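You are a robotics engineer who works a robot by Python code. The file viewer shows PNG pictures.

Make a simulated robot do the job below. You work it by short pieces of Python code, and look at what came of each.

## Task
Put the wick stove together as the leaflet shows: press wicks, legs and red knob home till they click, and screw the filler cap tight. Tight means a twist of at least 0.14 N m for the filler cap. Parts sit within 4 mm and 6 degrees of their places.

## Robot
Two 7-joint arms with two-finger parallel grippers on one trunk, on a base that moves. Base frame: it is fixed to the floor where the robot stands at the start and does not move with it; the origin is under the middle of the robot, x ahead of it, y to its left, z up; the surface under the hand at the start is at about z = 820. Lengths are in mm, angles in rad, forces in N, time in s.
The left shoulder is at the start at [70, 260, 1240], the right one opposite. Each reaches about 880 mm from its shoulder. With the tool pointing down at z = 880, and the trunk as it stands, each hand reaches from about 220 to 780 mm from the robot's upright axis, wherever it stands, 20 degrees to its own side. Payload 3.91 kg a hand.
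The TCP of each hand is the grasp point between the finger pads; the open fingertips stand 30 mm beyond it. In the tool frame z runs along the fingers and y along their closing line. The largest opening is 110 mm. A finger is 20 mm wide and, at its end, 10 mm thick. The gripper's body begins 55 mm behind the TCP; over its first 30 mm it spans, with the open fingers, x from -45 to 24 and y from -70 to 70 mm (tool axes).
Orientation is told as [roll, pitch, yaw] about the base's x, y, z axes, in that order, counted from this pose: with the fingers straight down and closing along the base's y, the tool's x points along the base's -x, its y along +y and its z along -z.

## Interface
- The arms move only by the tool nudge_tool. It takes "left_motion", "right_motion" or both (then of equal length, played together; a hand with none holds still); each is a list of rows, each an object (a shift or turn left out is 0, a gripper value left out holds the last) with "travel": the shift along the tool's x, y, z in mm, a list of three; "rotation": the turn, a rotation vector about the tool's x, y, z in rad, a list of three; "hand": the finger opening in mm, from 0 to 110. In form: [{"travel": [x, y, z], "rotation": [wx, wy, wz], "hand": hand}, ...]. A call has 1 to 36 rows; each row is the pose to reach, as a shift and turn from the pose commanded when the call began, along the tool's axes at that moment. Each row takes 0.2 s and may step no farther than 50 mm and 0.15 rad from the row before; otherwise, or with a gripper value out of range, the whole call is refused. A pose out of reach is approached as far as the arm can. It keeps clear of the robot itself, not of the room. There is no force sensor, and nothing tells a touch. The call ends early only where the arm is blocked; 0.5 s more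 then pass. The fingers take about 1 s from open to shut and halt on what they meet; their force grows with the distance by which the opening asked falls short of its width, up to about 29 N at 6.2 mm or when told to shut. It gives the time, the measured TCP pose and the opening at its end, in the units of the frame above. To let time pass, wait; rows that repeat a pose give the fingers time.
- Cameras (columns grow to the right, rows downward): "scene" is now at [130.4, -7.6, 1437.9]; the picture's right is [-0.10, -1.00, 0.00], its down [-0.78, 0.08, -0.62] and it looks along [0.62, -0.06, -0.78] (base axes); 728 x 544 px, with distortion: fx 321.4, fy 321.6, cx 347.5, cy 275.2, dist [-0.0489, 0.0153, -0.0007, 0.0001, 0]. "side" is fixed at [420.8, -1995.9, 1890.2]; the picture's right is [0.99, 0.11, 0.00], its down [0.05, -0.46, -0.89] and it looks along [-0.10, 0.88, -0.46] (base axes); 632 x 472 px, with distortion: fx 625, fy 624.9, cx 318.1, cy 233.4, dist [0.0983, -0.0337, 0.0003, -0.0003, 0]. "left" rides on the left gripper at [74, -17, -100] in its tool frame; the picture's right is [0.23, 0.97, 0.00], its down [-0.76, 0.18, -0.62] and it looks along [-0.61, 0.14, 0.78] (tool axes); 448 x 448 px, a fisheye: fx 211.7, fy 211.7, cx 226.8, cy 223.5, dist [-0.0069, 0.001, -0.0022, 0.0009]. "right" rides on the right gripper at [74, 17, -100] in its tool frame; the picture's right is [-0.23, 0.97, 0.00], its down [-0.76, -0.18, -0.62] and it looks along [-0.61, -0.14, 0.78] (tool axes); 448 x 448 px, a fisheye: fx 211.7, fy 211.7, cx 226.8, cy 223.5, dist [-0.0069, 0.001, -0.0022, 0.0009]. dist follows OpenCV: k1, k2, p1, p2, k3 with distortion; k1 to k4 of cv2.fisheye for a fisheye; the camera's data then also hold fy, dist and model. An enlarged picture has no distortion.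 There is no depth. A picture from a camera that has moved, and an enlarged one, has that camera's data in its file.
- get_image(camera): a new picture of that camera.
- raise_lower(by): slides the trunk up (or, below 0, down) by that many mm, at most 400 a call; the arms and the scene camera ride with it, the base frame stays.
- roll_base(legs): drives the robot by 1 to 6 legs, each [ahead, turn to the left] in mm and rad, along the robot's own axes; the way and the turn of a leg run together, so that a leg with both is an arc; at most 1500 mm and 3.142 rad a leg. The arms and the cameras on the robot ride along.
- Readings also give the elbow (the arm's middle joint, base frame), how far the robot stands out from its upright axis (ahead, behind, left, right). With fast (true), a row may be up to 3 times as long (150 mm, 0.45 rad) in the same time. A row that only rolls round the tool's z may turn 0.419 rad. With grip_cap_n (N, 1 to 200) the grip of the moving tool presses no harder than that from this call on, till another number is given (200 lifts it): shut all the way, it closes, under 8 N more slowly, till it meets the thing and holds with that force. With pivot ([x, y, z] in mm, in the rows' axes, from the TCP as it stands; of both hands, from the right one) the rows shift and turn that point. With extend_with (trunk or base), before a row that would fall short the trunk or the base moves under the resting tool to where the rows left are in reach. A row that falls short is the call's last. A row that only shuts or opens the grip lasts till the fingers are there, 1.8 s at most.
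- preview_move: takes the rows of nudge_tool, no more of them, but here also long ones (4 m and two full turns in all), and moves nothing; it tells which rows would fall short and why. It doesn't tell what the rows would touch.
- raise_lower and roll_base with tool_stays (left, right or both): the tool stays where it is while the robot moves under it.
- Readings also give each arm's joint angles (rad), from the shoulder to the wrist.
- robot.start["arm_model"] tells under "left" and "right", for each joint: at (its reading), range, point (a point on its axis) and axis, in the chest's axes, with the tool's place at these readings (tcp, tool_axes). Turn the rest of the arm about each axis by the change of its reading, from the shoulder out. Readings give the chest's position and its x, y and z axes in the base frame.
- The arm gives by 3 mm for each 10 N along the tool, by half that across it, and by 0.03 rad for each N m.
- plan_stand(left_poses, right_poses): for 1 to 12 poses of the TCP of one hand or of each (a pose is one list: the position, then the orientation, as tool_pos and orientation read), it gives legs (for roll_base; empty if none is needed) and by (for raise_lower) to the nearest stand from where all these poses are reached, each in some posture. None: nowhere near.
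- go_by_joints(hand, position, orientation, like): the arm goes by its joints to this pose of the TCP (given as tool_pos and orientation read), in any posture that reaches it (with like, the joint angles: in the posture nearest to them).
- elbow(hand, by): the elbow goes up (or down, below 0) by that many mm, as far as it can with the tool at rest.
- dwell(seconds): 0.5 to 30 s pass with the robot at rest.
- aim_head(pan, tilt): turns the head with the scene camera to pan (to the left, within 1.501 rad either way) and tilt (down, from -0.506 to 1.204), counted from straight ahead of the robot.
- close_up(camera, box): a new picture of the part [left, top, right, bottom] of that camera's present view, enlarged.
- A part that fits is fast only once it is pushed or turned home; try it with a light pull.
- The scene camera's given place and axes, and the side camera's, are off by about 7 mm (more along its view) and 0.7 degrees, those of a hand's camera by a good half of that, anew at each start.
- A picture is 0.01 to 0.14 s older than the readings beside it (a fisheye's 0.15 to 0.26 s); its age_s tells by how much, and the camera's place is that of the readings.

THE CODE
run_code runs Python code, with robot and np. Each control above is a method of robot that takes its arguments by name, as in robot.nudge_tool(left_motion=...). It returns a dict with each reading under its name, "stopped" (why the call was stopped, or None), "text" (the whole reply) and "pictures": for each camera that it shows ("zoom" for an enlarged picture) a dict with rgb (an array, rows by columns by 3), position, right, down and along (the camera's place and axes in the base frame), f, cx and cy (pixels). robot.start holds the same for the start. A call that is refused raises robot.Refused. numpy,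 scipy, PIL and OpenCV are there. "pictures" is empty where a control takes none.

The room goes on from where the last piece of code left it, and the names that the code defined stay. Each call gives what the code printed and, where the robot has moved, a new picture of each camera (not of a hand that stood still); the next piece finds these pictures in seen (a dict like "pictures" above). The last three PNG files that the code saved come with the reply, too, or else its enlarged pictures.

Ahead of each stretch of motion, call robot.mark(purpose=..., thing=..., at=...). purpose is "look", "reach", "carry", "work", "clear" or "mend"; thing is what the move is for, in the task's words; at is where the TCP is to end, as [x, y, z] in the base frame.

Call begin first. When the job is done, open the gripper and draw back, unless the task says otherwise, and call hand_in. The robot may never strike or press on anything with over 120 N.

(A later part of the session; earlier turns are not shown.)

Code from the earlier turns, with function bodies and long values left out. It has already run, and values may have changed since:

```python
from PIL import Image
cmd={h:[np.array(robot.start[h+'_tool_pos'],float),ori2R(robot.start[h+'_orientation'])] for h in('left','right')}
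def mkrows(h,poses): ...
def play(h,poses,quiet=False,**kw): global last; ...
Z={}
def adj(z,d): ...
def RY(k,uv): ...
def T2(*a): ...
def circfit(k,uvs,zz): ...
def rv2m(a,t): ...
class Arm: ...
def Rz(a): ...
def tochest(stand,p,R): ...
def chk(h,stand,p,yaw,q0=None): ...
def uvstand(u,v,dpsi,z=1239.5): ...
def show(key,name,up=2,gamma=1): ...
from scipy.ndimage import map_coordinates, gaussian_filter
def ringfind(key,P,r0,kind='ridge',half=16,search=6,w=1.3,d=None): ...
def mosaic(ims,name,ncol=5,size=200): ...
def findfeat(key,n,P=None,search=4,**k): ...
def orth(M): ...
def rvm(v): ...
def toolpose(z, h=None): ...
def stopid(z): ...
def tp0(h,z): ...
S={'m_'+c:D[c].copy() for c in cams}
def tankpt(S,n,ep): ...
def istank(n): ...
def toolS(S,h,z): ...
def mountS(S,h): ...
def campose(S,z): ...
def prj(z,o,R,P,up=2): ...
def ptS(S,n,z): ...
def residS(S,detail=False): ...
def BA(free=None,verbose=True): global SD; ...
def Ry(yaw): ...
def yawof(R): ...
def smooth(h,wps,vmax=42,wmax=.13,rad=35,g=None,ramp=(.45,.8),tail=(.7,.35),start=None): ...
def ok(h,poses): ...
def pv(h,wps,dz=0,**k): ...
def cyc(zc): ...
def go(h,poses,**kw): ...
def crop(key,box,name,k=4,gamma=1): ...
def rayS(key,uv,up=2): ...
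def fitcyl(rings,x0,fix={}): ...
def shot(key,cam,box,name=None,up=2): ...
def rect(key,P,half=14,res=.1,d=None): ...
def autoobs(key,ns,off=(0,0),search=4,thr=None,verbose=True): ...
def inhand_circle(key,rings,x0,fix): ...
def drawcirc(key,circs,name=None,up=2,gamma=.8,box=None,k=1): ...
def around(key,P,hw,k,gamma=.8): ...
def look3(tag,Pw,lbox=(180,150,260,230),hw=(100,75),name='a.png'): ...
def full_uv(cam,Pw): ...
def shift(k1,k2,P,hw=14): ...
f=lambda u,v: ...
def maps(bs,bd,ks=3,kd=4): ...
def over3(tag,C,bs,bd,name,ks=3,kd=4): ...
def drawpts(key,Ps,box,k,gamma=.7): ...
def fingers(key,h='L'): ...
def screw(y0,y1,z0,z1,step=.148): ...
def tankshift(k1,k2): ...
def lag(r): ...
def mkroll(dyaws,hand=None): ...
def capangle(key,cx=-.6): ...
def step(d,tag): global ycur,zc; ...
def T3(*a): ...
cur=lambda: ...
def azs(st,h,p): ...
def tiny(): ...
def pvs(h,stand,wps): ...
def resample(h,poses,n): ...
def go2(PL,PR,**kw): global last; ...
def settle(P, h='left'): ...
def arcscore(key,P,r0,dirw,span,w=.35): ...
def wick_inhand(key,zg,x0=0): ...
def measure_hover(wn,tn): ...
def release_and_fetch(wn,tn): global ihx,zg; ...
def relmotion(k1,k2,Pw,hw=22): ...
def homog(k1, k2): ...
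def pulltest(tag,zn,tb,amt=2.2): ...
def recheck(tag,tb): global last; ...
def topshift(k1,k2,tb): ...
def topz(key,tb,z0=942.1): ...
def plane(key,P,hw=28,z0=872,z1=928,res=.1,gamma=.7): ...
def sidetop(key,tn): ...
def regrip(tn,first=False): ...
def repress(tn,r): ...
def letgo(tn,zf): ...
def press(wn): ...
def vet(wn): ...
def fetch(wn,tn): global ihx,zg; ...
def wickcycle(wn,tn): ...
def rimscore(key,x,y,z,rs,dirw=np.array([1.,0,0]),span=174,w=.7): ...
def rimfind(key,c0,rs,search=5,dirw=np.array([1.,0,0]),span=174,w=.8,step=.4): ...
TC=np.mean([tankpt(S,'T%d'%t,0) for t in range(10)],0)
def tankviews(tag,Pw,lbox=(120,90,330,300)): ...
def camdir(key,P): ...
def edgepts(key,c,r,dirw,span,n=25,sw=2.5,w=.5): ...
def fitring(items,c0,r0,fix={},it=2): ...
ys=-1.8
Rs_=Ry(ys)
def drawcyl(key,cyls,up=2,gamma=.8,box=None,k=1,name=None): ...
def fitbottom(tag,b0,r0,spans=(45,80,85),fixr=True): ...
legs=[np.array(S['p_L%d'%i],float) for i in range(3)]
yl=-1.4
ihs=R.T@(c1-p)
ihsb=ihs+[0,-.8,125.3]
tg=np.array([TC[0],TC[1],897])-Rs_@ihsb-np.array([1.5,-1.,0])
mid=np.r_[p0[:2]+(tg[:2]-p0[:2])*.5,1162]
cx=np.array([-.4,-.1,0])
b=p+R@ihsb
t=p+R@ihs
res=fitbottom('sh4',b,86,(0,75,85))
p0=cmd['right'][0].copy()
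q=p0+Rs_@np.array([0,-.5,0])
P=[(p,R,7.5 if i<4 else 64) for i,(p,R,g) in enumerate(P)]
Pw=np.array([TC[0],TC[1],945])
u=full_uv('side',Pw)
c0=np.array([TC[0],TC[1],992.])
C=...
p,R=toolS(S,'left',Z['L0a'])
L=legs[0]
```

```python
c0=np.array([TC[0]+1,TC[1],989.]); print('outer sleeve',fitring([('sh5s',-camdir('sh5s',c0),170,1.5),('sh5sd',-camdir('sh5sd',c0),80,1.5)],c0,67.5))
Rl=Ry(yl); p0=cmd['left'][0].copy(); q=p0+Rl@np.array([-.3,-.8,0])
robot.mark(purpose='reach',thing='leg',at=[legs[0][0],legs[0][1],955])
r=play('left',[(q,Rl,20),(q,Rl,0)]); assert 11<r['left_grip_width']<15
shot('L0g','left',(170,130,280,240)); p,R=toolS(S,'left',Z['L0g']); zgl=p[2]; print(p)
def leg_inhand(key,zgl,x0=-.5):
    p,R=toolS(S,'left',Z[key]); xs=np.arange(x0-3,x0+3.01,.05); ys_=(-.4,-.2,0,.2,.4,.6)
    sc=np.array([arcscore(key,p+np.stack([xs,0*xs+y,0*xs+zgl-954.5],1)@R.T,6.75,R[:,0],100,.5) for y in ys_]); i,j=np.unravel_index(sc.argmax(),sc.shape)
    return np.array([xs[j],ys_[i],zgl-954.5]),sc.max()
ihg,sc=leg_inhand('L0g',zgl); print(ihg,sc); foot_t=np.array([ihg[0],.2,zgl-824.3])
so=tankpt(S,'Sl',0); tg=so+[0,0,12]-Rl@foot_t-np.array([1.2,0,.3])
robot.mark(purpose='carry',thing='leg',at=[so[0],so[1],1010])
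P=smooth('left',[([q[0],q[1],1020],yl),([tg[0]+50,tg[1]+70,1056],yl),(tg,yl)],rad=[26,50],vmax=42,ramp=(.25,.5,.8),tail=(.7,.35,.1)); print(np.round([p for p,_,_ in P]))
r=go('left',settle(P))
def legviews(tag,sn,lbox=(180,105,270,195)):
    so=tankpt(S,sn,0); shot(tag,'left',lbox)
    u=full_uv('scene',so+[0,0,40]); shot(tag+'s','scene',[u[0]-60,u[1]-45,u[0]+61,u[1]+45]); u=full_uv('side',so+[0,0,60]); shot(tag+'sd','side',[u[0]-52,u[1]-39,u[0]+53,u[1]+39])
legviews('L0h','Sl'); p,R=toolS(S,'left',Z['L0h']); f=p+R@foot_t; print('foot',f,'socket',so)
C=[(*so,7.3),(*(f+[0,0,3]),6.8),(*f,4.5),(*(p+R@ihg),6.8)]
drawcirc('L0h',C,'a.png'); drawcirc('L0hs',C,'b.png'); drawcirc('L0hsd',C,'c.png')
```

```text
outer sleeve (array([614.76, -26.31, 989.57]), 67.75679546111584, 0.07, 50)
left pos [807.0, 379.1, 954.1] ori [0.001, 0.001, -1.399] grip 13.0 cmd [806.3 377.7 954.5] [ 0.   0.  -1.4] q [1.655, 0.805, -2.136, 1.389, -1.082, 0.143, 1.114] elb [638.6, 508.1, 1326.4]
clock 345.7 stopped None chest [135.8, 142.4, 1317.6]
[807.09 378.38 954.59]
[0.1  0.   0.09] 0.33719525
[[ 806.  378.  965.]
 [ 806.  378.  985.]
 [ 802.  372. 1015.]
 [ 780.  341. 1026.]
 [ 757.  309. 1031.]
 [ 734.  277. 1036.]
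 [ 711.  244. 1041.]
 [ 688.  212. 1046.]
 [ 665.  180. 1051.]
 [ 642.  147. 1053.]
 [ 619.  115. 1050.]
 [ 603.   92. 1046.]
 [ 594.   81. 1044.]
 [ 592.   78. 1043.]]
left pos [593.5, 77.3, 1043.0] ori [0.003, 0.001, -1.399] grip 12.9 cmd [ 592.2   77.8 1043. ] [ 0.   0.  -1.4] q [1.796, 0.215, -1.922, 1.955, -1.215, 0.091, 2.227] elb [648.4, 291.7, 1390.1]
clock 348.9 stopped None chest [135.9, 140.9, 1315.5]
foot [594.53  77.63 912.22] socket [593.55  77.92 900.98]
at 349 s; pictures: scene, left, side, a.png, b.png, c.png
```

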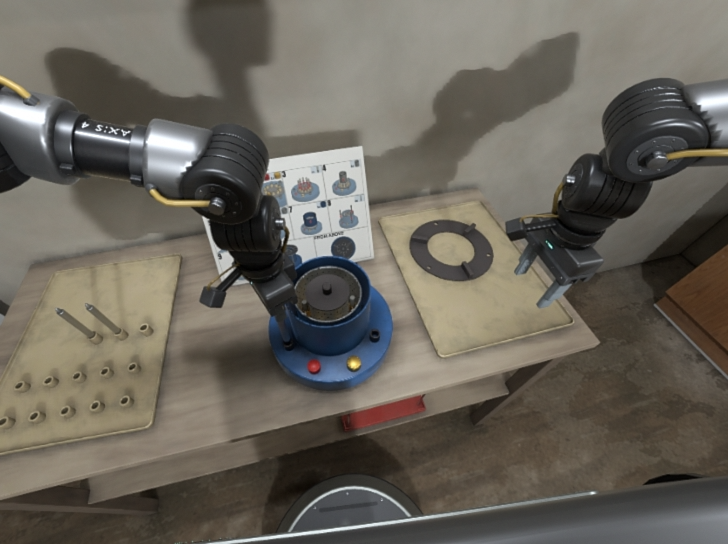

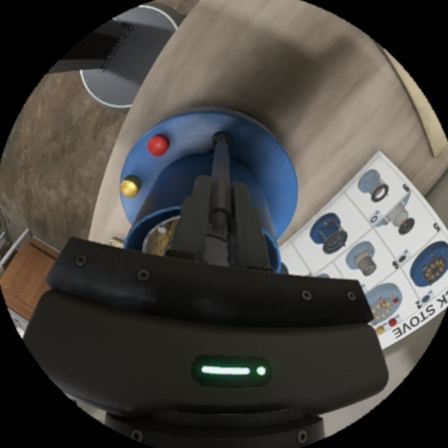

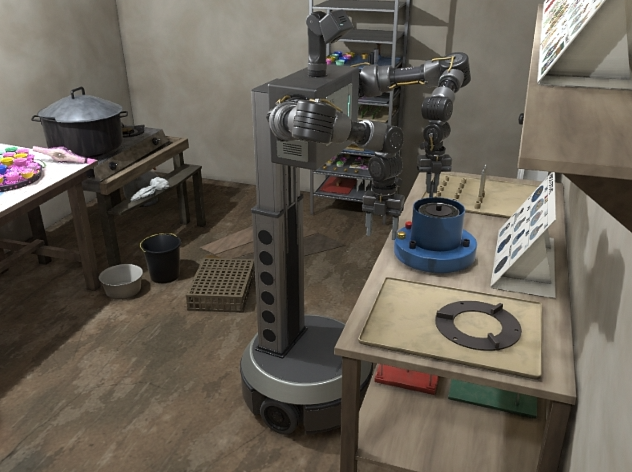

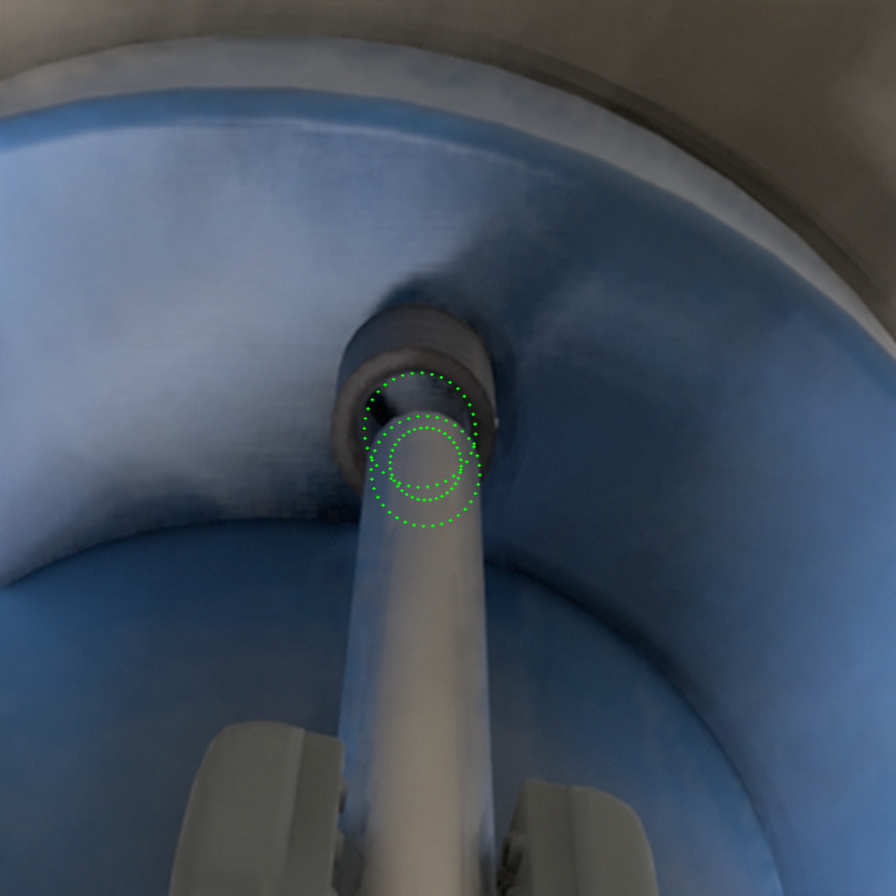

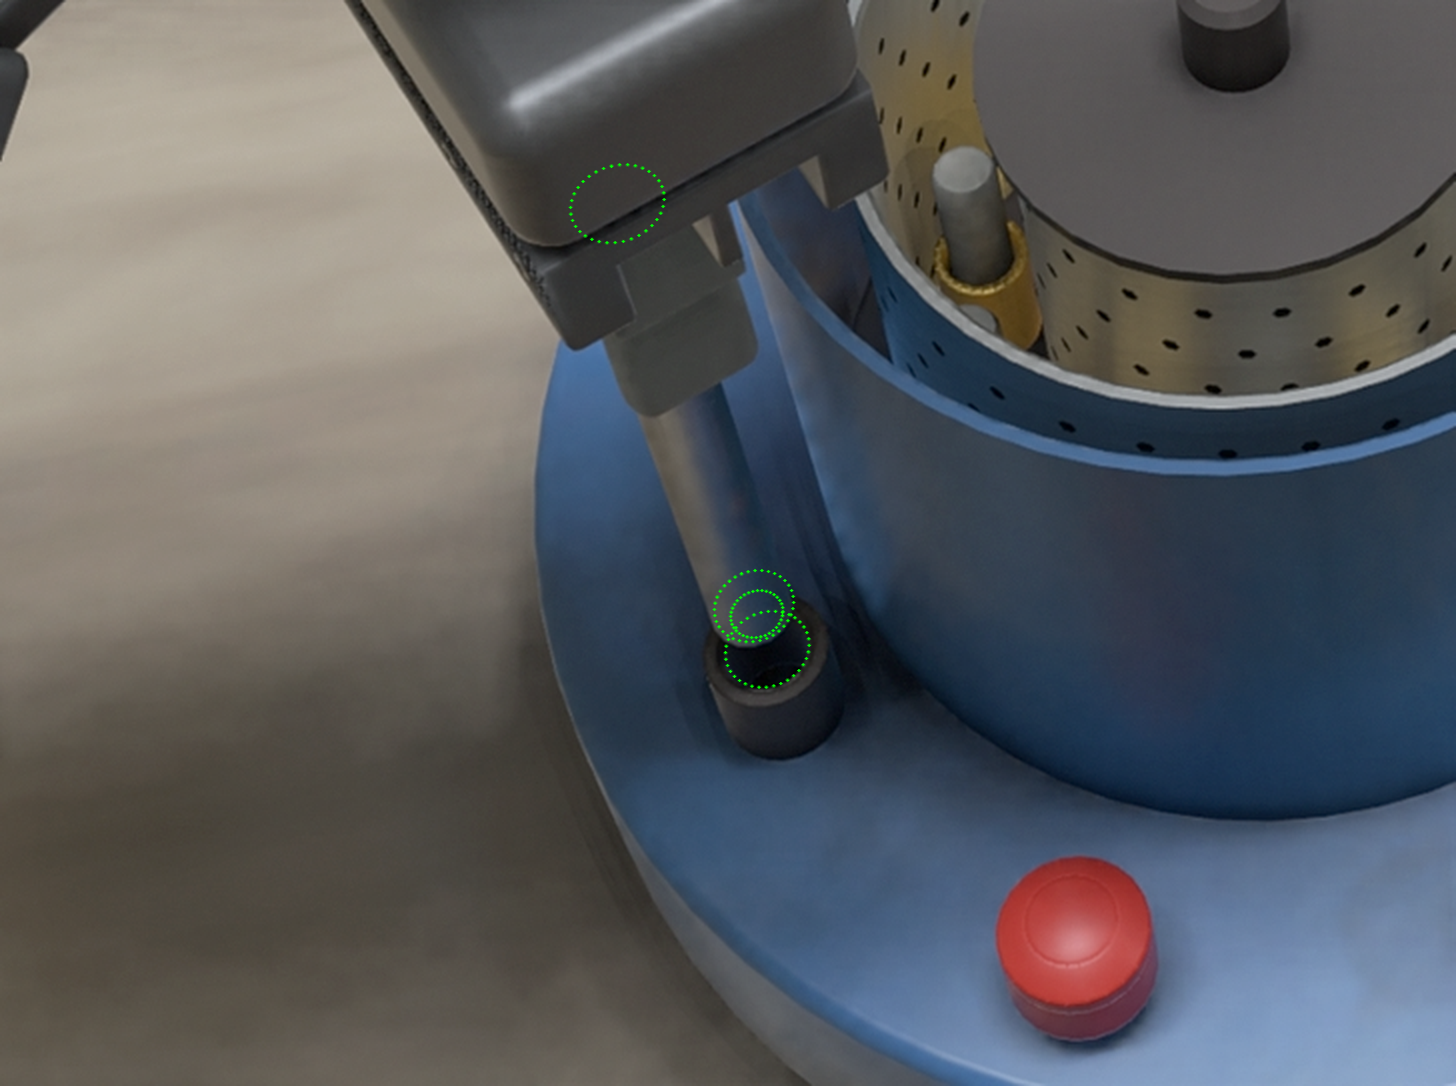

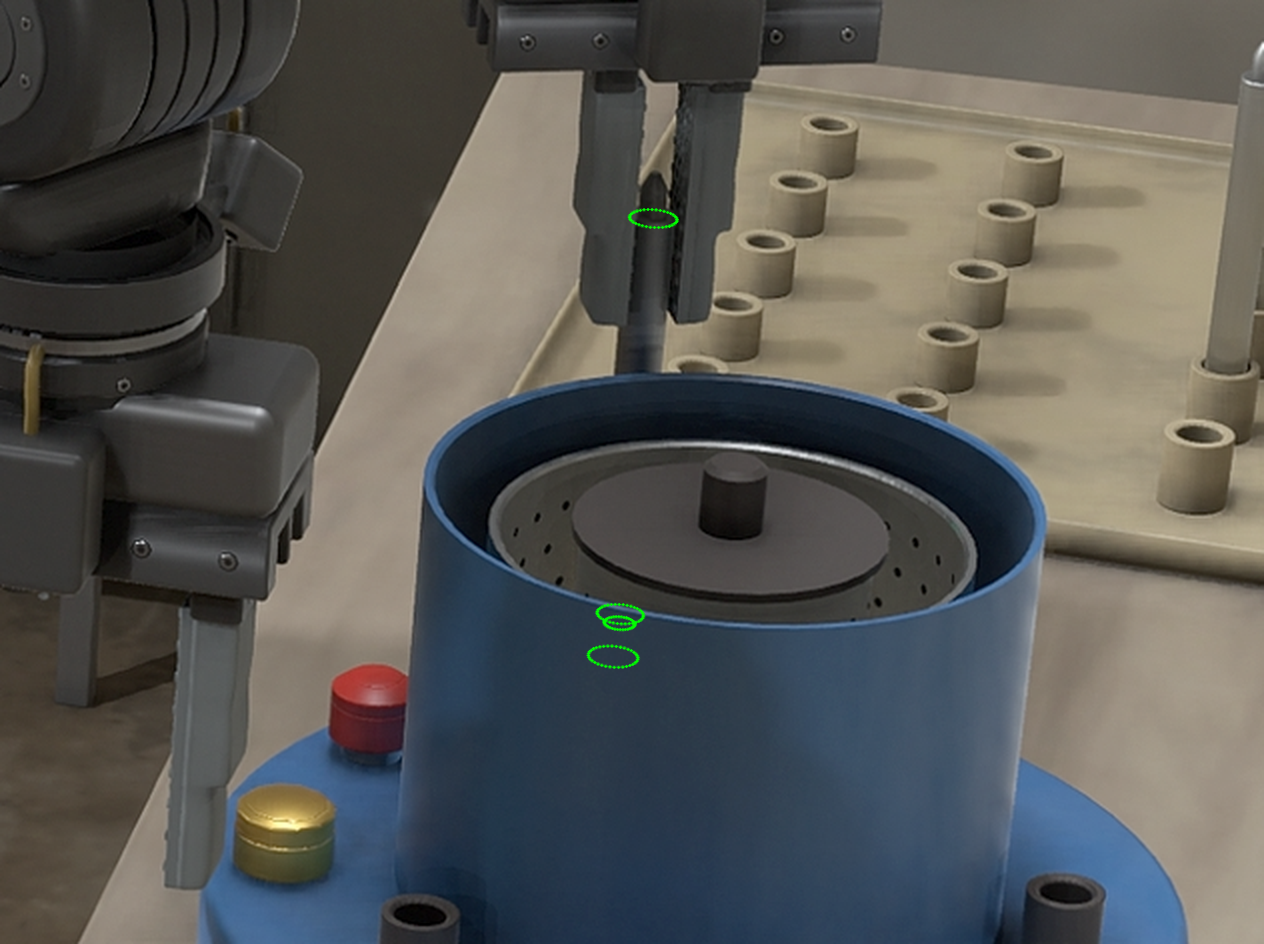

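```python
def tipz(key,so,z0=1023.):
    a=plane(key,so,hw=10,z0=z0-8,z1=z0+8,res=.05,gamma=1).astype(np.float32); L=np.log(gaussian_filter(a,(3,3,0))+8)
    return a
p0=cmd['left'][0].copy(); cx=np.array([-.9,.1,0])
P=[(p0+cx*min(1,dz/7)-[0,0,dz],Rl,None) for dz in (3.5,8,12,16,22,28,31,32)]
r=go('left',settle(P)); legviews('L0t','Sl')
so=tankpt(S,'Sl',0); p,R=toolS(S,'left',Z['L0t']); print(p,leg_inhand('L0t',zgl))
Image.fromarray(np.hstack([plane(k,so,hw=20,z0=985,z1=1065) for k in('L0hsd','L0tsd')])).save('a.png')
show('L0t','b.png',2,.7)
```

```text
left pos [592.0, 78.8, 1012.6] ori [0.005, -0.001, -1.396] grip 12.9 cmd [ 591.3   77.9 1011. ] [ 0.   0.  -1.4] q [1.733, 0.204, -1.95, 1.932, -1.197, 0.023, 2.213] elb [654.0, 285.3, 1365.8]
clock 350.8 stopped None chest [136.1, 141.1, 1315.6]
[ 592.24   78.35 1011.68] (array([-0.1 ,  0.6 ,  0.09]), np.float32(0.22654514))
at 351 s; pictures: scene, left, side, a.png, b.png
```

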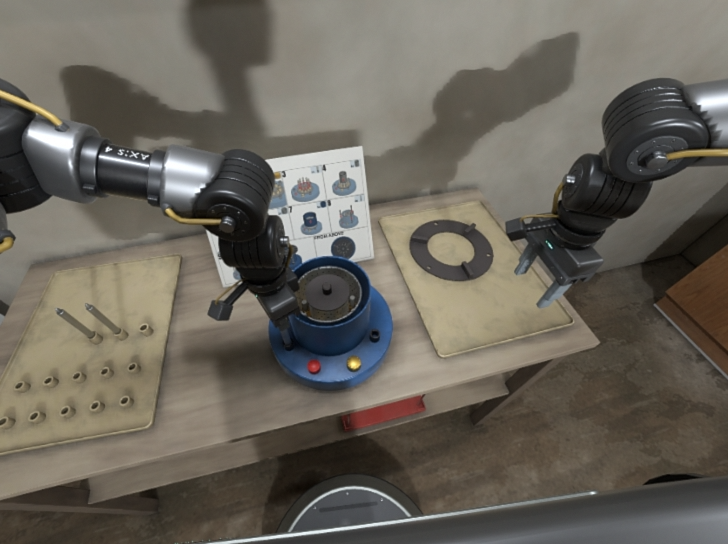

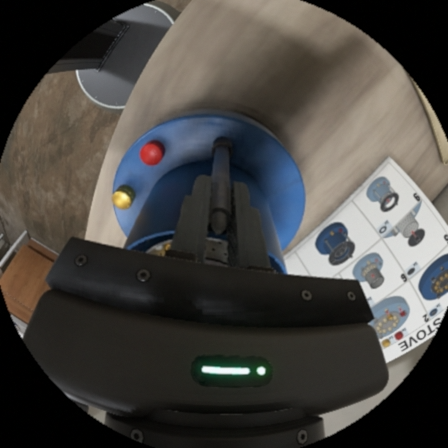

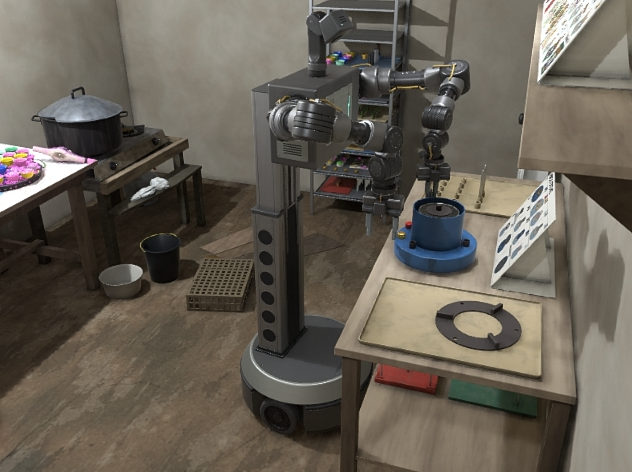

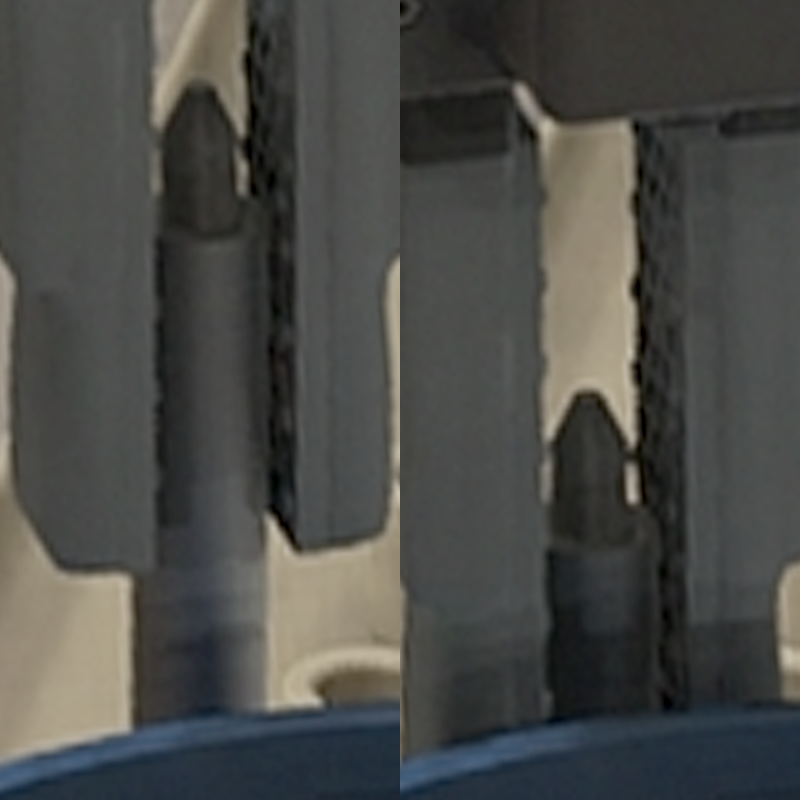

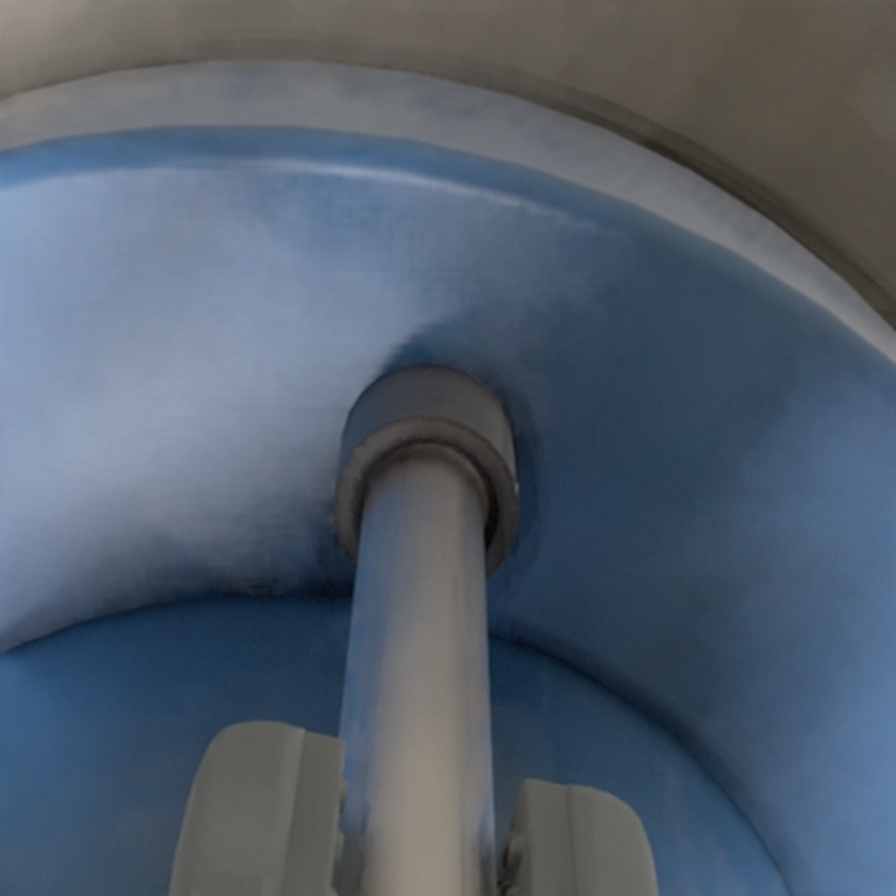

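```python
def tipz(key,so,z0=1025.):
    a=plane(key,so,hw=5,z0=z0-6,z1=z0+6,res=.05,gamma=1).astype(np.float32); L=np.log(gaussian_filter(a,(4,12,0))+8)
    g=np.linalg.norm(np.gradient(L,axis=0),axis=2); best=(0,0,0)
    c=g[:,40:160]; i,j=np.unravel_index(c.argmax(),c.shape); return round(z0+6-i*.05,2),round((j+40)*.05-5,2)
robot.mark(purpose='work',thing='leg',at=[so[0],so[1],1010])
p0=cmd['left'][0].copy(); cx=np.array([.9,-.2,0])
r=go('left',[(p0+cx-[0,0,dz],Rl,None) for dz in (2.5,5.2,7,7.3)]); legviews('L0p','Sl')
p,R=toolS(S,'left',Z['L0p']); print(p,leg_inhand('L0p',zgl)); print(tipz('L0tsd',so),tipz('L0psd',so))
Image.fromarray(np.hstack([plane(k,so,hw=20,z0=995,z1=1045) for k in('L0tsd','L0psd')])).save('a.png')
Image.fromarray(np.hstack([np.array(crop(k,(250,300,600,896),None,1,.7)) for k in('L0t','L0p')])).save('b.png')
```

```text
left pos [594.6, 78.4, 1009.3] ori [0.005, 0.002, -1.398] grip 12.9 cmd [ 592.2   77.7 1003.7] [ 0.   0.  -1.4] q [1.724, 0.204, -1.953, 1.916, -1.196, 0.024, 2.197] elb [655.5, 287.5, 1358.9]
clock 351.9 stopped None chest [135.4, 141.4, 1315.1]
[ 594.18   77.54 1009.08] (array([-0.15,  0.6 ,  0.09]), np.float32(0.22405976))
(np.float64(1025.7), np.float64(-1.2)) (np.float64(1022.7), np.float64(-0.1))
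at 352 s; pictures: scene, side, a.png, b.png
```

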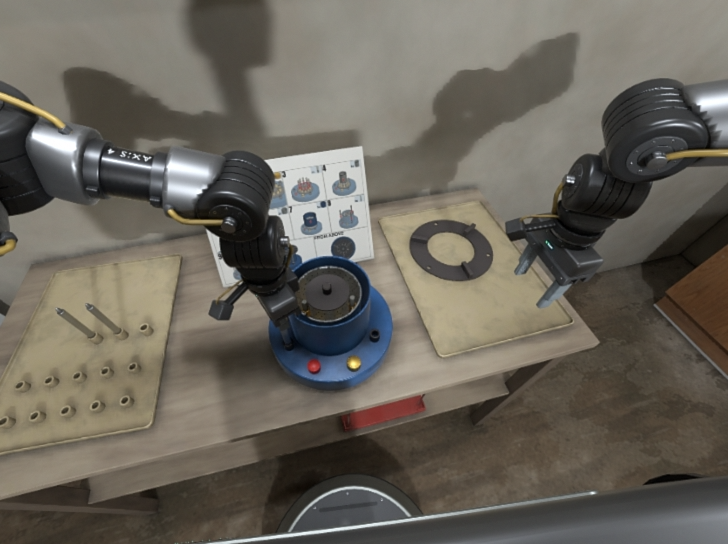

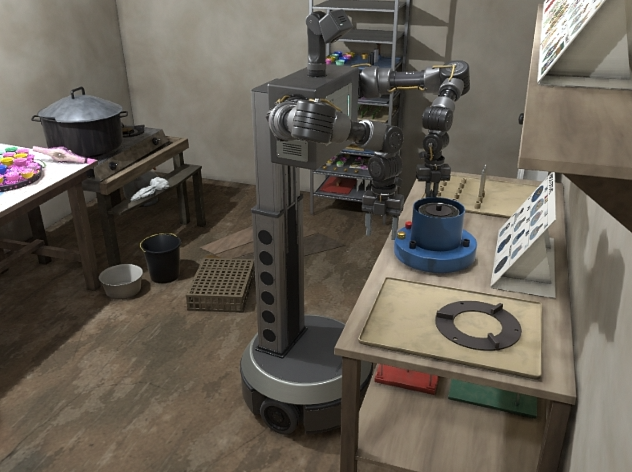

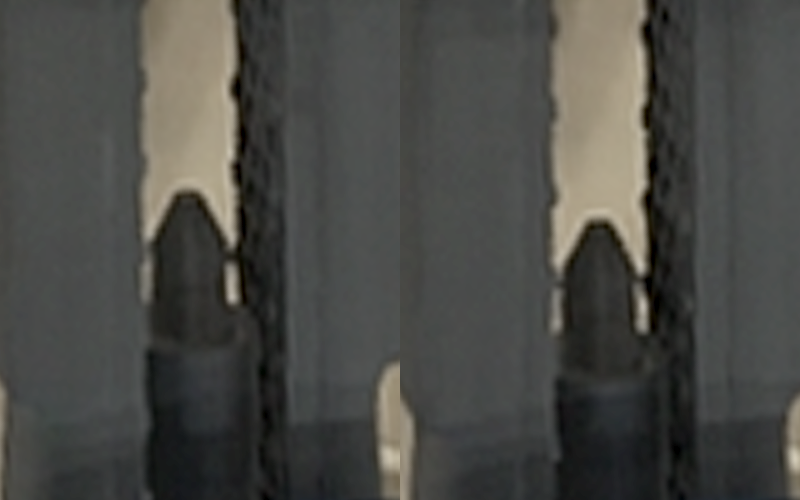

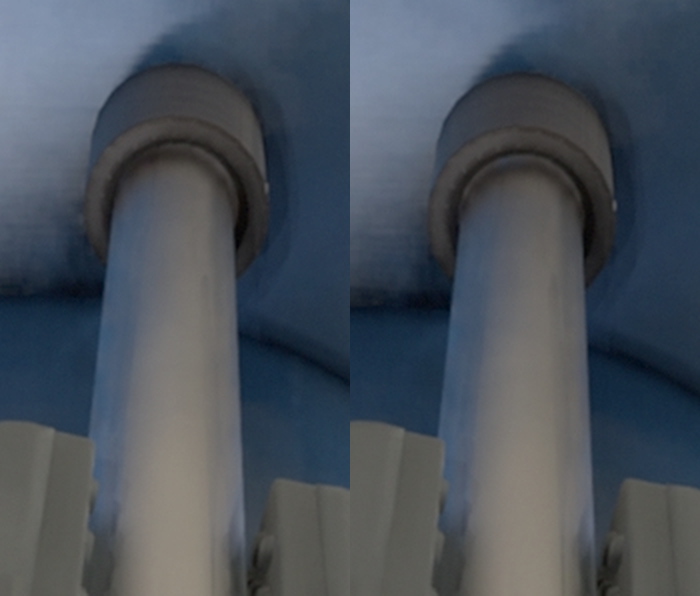

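```python
def leg_letgo(tag,sn,Rl_,zf):
    so=tankpt(S,sn,0); p0=cmd['left'][0].copy(); q=np.array([p0[0],p0[1],zf-1.3])
    robot.mark(purpose='clear',thing='leg',at=[so[0],so[1],1075])
    r=play('left',[(q,Rl_,None),(q,Rl_,22)]); legviews(tag+'r',sn); print('tip pressed',tipz(tag+'psd',so),'released',tipz(tag+'rsd',so))
    Image.fromarray(np.hstack([plane(tag+k,so,hw=20,z0=995,z1=1045) for k in('psd','rsd')])).save('a.png')
leg_letgo('L0','Sl',Rl,1008.7)
```

```text
left pos [593.0, 78.1, 1007.7] ori [0.005, 0.0, -1.398] grip 21.9 cmd [ 592.2   77.7 1007.4] [ 0.   0.  -1.4] q [1.721, 0.202, -1.951, 1.918, -1.196, 0.021, 2.201] elb [657.2, 288.2, 1360.3]
clock 352.7 stopped None chest [135.7, 141.1, 1314.6]
tip pressed (np.float64(1022.7), np.float64(-0.1)) released (np.float64(1022.9), np.float64(0.25))
at 353 s; pictures: scene, left, side, a.png
```

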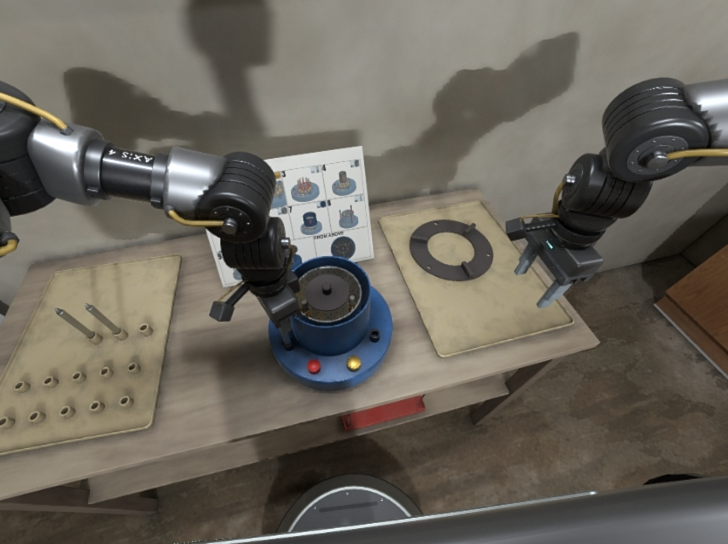

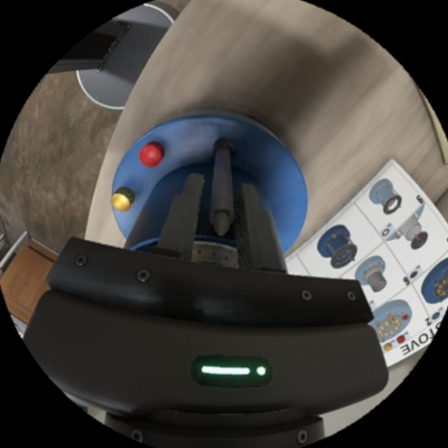

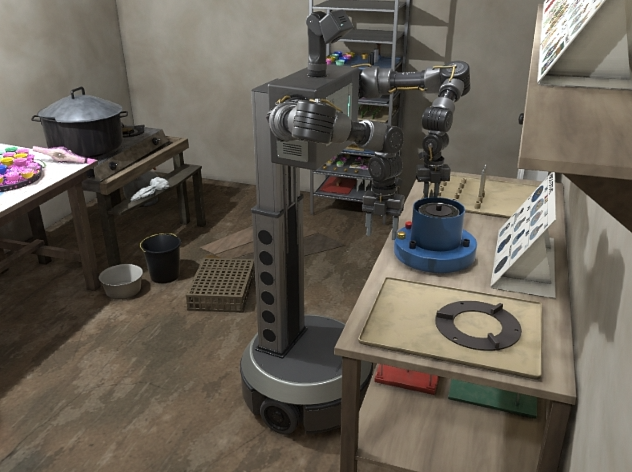

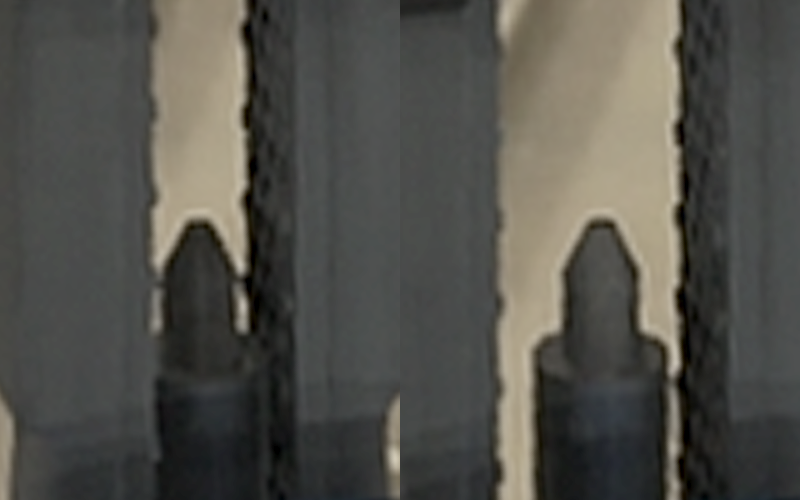

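```python
def leg_reach(i,yn,zup=1072,extra=[]):
    global zgl,ihg,foot_t
    p0=cmd['left'][0].copy(); y0=yawof(cmd['left'][1]); L=legs[i]; tg=np.array([L[0]-.3,L[1]-.2,955])-np.array([.3,.6,.3])
    if abs(y0-yn)>np.pi: y0+=2*np.pi*np.round((yn-y0)/2/np.pi)
    robot.mark(purpose='reach',thing='leg',at=[L[0],L[1],955])
    P=smooth('left',[([p0[0],p0[1],zup],y0)]+extra+[([tg[0],tg[1],1035],yn),(tg,yn)],rad=[20]+[50]*len(extra)+[25],vmax=46,ramp=(.3,.6),tail=(.6,.4,.18))
    P=[(p,R,22 if k<3 else 28) for k,(p,R,g) in enumerate(P)]; print(np.round([np.r_[p,yawof(R)*100] for p,R,_ in P]).astype(int).tolist())
    P.append((P[-1][0],P[-1][1],0))
    r=go('left',P); assert 11<r['left_grip_width']<15
    k='L%dg'%i; shot(k,'left',(170,130,280,240)); p,R=toolS(S,'left',Z[k]); zgl=p[2]
    ihg,sc=leg_inhand(k,zgl); print(p,ihg,sc,'expected',R.T@(L-p)); foot_t=np.array([ihg[0],.2,zgl-824.3])
    drawcirc(k,[(*(p+R@ihg),6.75),(*(p+R@np.array([ihg[0],.2,zgl-848])),6.9)],'a.png')
y1=-2.3; leg_reach(1,y1)
def leg_carry_plan(sn,yn,ztop,off,extra=[]):
    so=tankpt(S,sn,0); Rn=Ry(yn); q=cmd['left'][0].copy(); tg=so+[0,0,12]-Rn@foot_t-np.array(off)
    P=smooth('left',[([q[0],q[1],1025],yn)]+extra+[([tg[0],tg[1],ztop],yn),(tg,yn)],rad=[26]+[50]*len(extra)+[22],vmax=42,ramp=(.25,.5,.8),tail=(.7,.35,.1))
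    X=np.array([q]+[p for p,_,_ in P]); D=np.vstack([np.linspace(a,b,10) for a,b in zip(X[:-1],X[1:])]); F=D-[0,0,foot_t[2]]
    rr=np.linalg.norm(F[:,:2]-TC[:2],axis=1); clear=np.maximum(rr-86-7,F[:,2]-1012); print('clearance to shield',clear.min().round(1))
    print(np.round(X).astype(int).tolist()); print(robot.preview_move(left_motion=mkrows('left',P))['text'][:400]); return P
Pc=leg_carry_plan('Sr',y1,1178,[1.3,-.5,.3],extra=[([640,95,1178],y1)])
```

```text
[[592, 78, 1021, -140], [592, 78, 1049, -140], [609, 104, 1069, -147], [633, 142, 1065, -156], [658, 181, 1061, -166], [683, 220, 1057, -176], [707, 258, 1053, -185], [732, 297, 1049, -195], [757, 335, 1045, -205], [781, 374, 1041, -214], [806, 412, 1037, -224], [821, 436, 1009, -230], [821, 436, 981, -230], [821, 436, 963, -230], [821, 436, 955, -230]]
left pos [820.6, 435.9, 955.8] ori [-0.001, 0.0, -2.298] grip 13.1 cmd [821.3 436.4 954.7] [ 0.   0.  -2.3] q [1.646, 0.871, -2.131, 1.271, -1.103, 0.19, 0.042] elb [626.6, 536.0, 1317.7]
clock 356.6 stopped None chest [136.2, 141.1, 1315.4]
[821.35 435.99 955.24] [-0.1  -0.4   0.74] 0.37058565 expected [  1.22  -0.42 -12.15]
clearance to shield 10.8
[[821, 436, 955], [821, 436, 965], [821, 436, 986], [819, 432, 1019], [803, 402, 1041], [785, 367, 1056], [766, 333, 1071], [748, 299, 1087], [730, 264, 1102], [712, 230, 1117], [694, 196, 1133], [675, 161, 1148], [657, 127, 1163], [638, 92, 1174], [617, 55, 1178], [597, 19, 1178], [576, -17, 1178], [555, -53, 1178], [535, -89, 1173], [531, -95, 1133], [531, -95, 1092], [531, -95, 1062], [531, -95, 1048], [531, -95, 1044]]
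every row is in reach
at 357 s; pictures: scene, left, side, a.png
```

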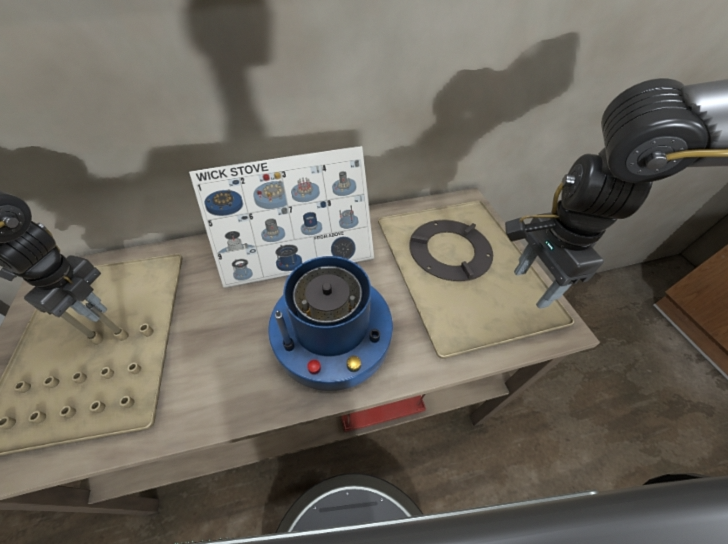

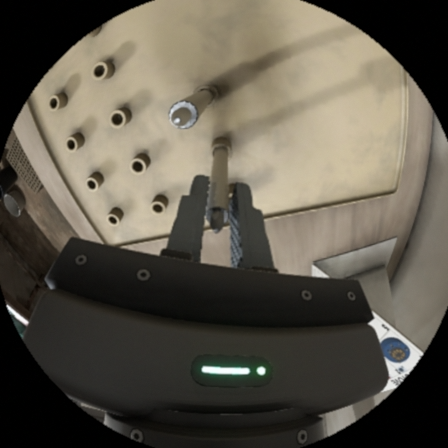

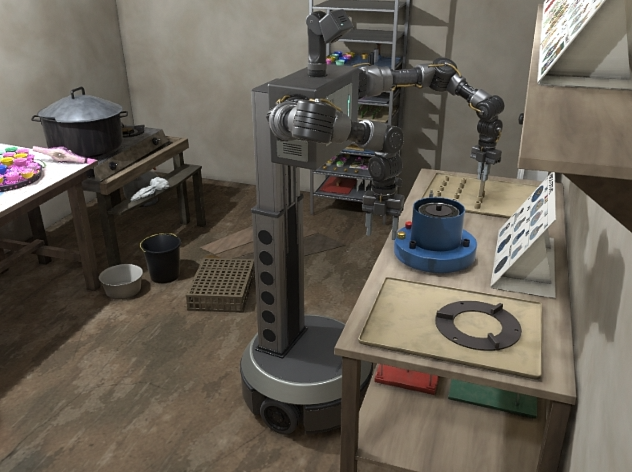

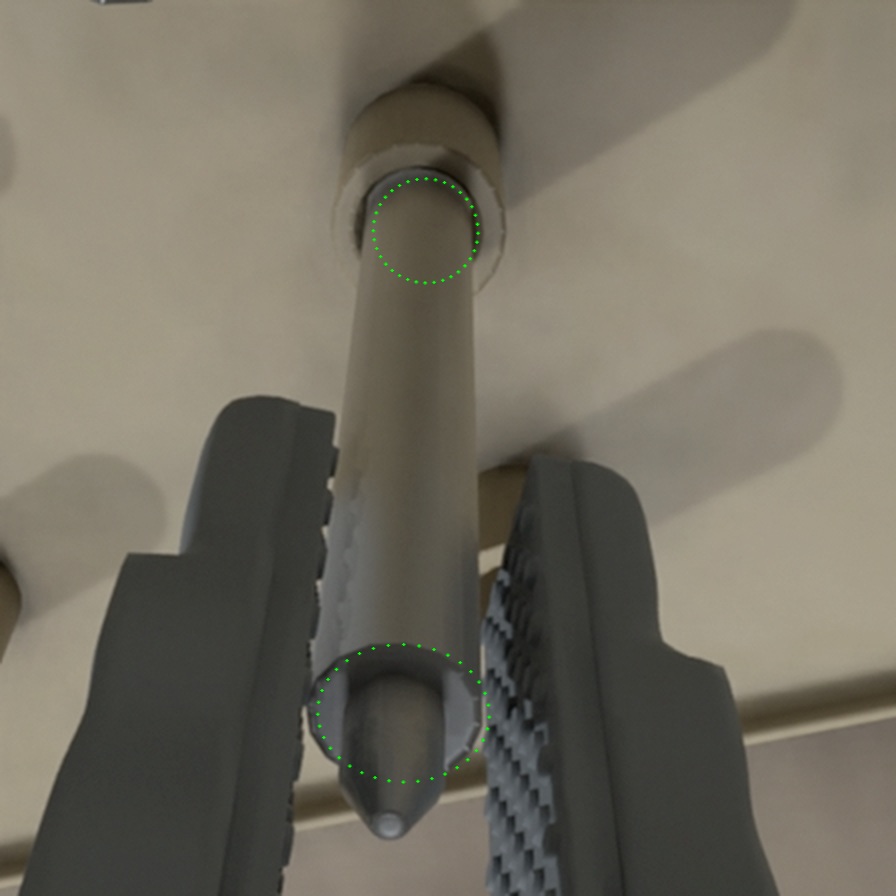

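```python
so=tankpt(S,'Sr',0); robot.mark(purpose='carry',thing='leg',at=[so[0],so[1],1010])
r=go('left',settle(Pc)); legviews('L1h','Sr'); p,R=toolS(S,'left',Z['L1h']); ihg,sc=leg_inhand('L1h',zgl); print(ihg,sc); foot_t[0]=ihg[0]; f=p+R@foot_t; print('foot',f,'socket',so)
C=[(*so,7.3),(*(f+[0,0,3]),6.8),(*f,4.5),(*(p+R@ihg),6.8)]
drawcirc('L1h',C,'a.png')
def zoomat(key,P,C,hw,k):
    u=prj(Z[key],*campose(S,Z[key]),P)[0].astype(int); return drawcirc(key,C,box=(u[0]-hw,u[1]-hw,u[0]+hw,u[1]+hw),k=k,gamma=.65)
Image.fromarray(np.hstack([zoomat('L1hs',so+[0,0,8],C,150,3),zoomat('L1hsd',so+[0,0,8],C,90,5)])).save('b.png')
```

```text
left pos [532.3, -94.7, 1043.7] ori [-0.001, 0.0, -2.298] grip 13.0 cmd [ 531.5  -94.6 1043.6] [ 0.   0.  -2.3] q [1.833, -0.279, -1.983, 1.487, -1.107, 0.291, 1.393] elb [572.8, 124.0, 1395.7]
clock 361.8 stopped None chest [135.7, 140.1, 1318.5]
[-0.4   0.6   0.74] 0.19952257
foot [532.01 -95.22 912.58] socket [532.87 -95.32 900.98]
at 362 s; pictures: scene, left, side, a.png, b.png
```

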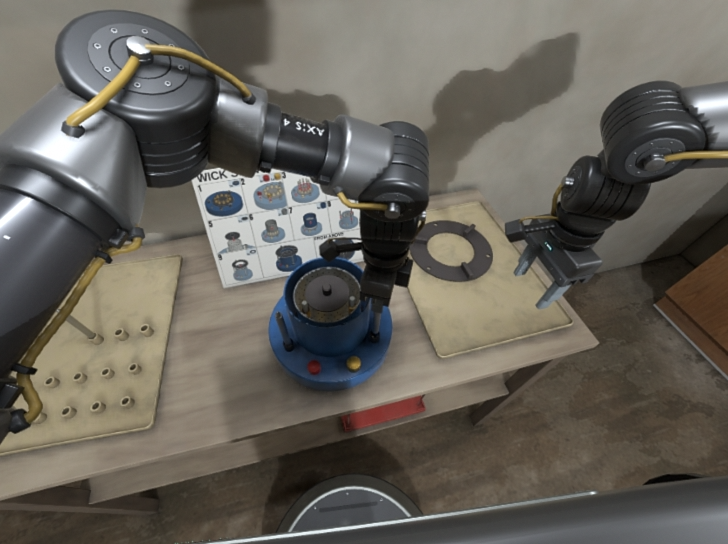

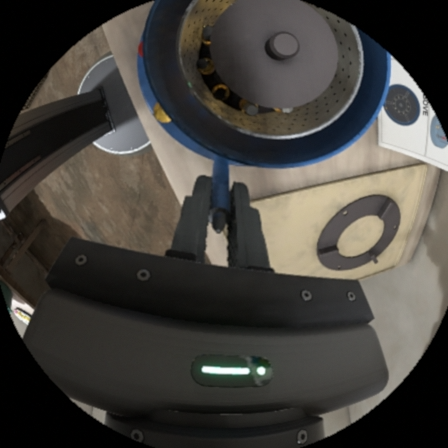

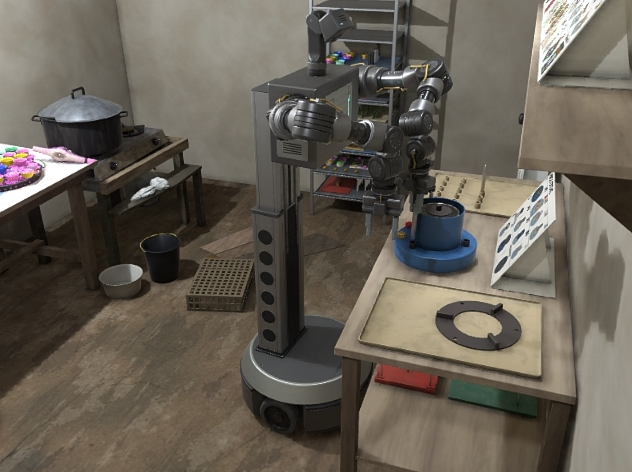

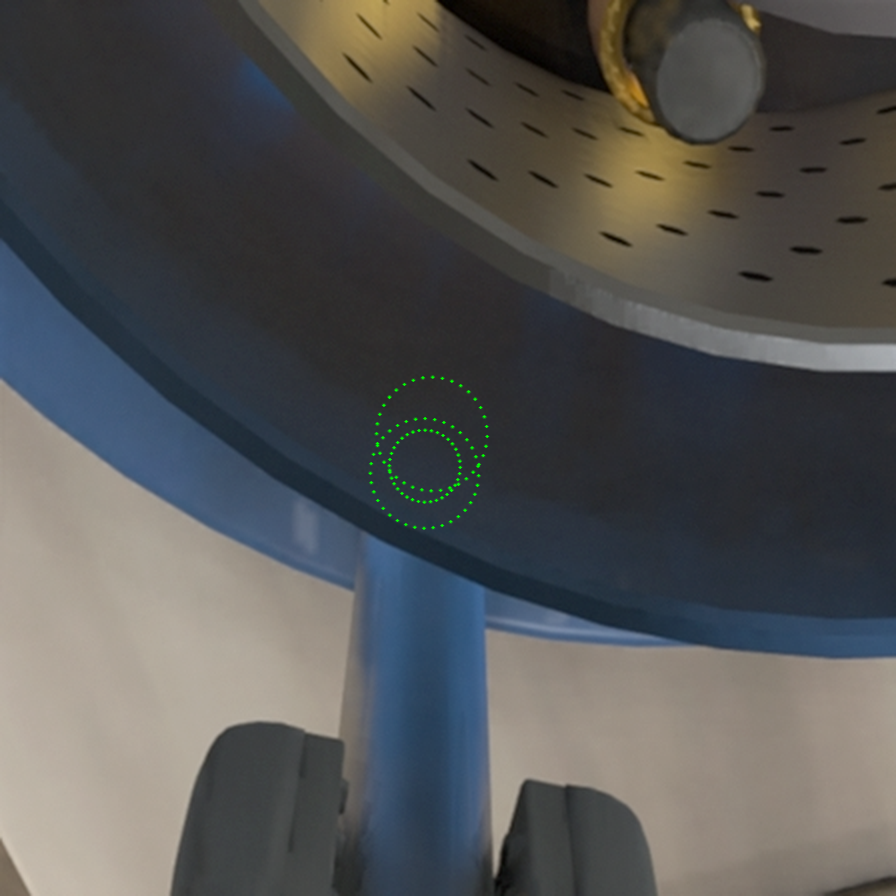

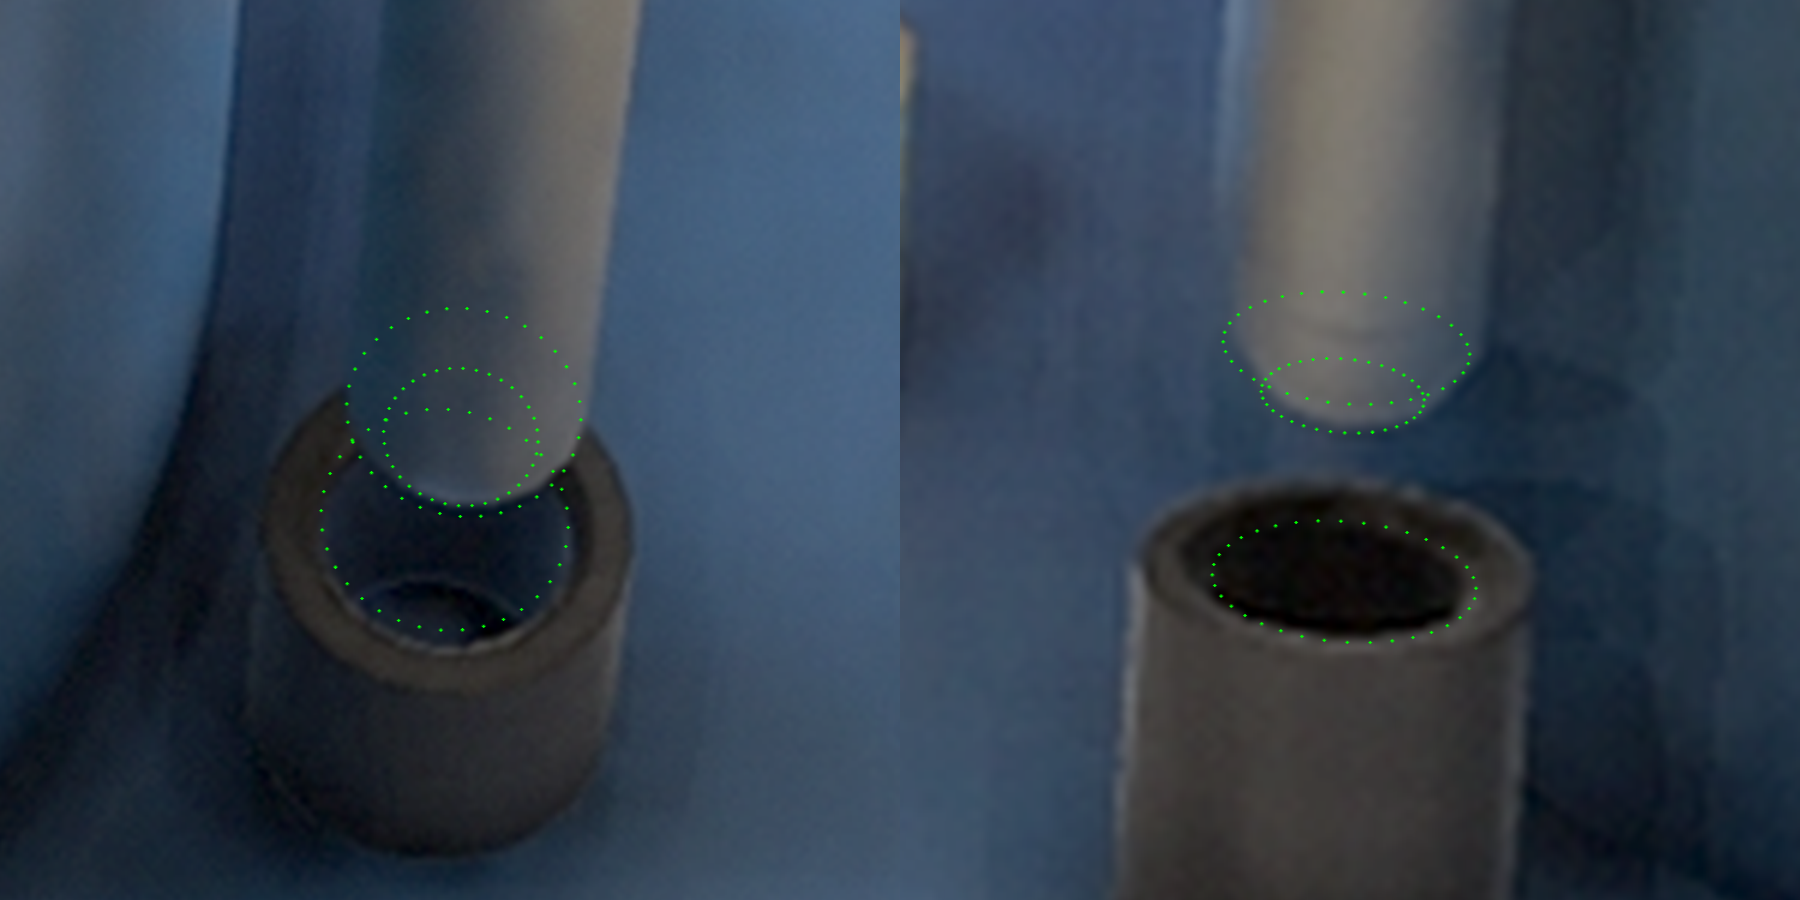

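```python
def leg_press(tag,sn,yn,cx):
    so=tankpt(S,sn,0); Rn=Ry(yn); p0=cmd['left'][0].copy(); cx=np.r_[cx,0]; seat=zgl+54.5; oz=.4; dzs=p0[2]+oz-seat
    robot.mark(purpose='work',thing='leg',at=[so[0],so[1],seat])
    P=[(p0+cx*min(1,dz/7)-[0,0,dz],Rn,None) for dz in (3.5,8,12,16,22,28,dzs-1,dzs+2.7,dzs+5.2,dzs+5.6)]
    r=go('left',P); legviews(tag+'p',sn); z1=(toolS(S,'left',Z[tag+'p'])[0][2]+r['left_tool_pos'][2])/2; print('pressed z',round(z1,1),'expected',round(seat,1),'tip',tipz(tag+'psd',so))
    assert abs(z1-seat)<1.3 and not r['stopped']
    leg_letgo(tag,sn,Rn,min(z1,seat)-oz)
leg_press('L1','Sr',y1,[-.1,.3])
```

```text
left pos [532.6, -95.5, 1009.6] ori [0.0, 0.0, -2.298] grip 13.0 cmd [ 531.4  -94.3 1003.7] [ 0.   0.  -2.3] q [1.763, -0.293, -2.025, 1.454, -1.084, 0.241, 1.375] elb [569.0, 119.4, 1372.3]
clock 364.0 stopped None chest [134.7, 142.5, 1317.5]
pressed z 1009.4 expected 1009.7 tip (np.float64(1022.6), np.float64(-1.9))
left pos [533.4, -96.2, 1006.7] ori [0.0, 0.0, -2.298] grip 21.9 cmd [ 531.4  -94.3 1007.7] [ 0.   0.  -2.3] q [1.761, -0.293, -2.025, 1.457, -1.084, 0.236, 1.377] elb [575.6, 118.7, 1370.0]
clock 364.9 stopped None chest [135.4, 140.9, 1318.6]
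tip pressed (np.float64(1022.6), np.float64(-1.9)) released (np.float64(1022.5), np.float64(-0.85))
at 365 s; pictures: scene, left, side, a.png
```

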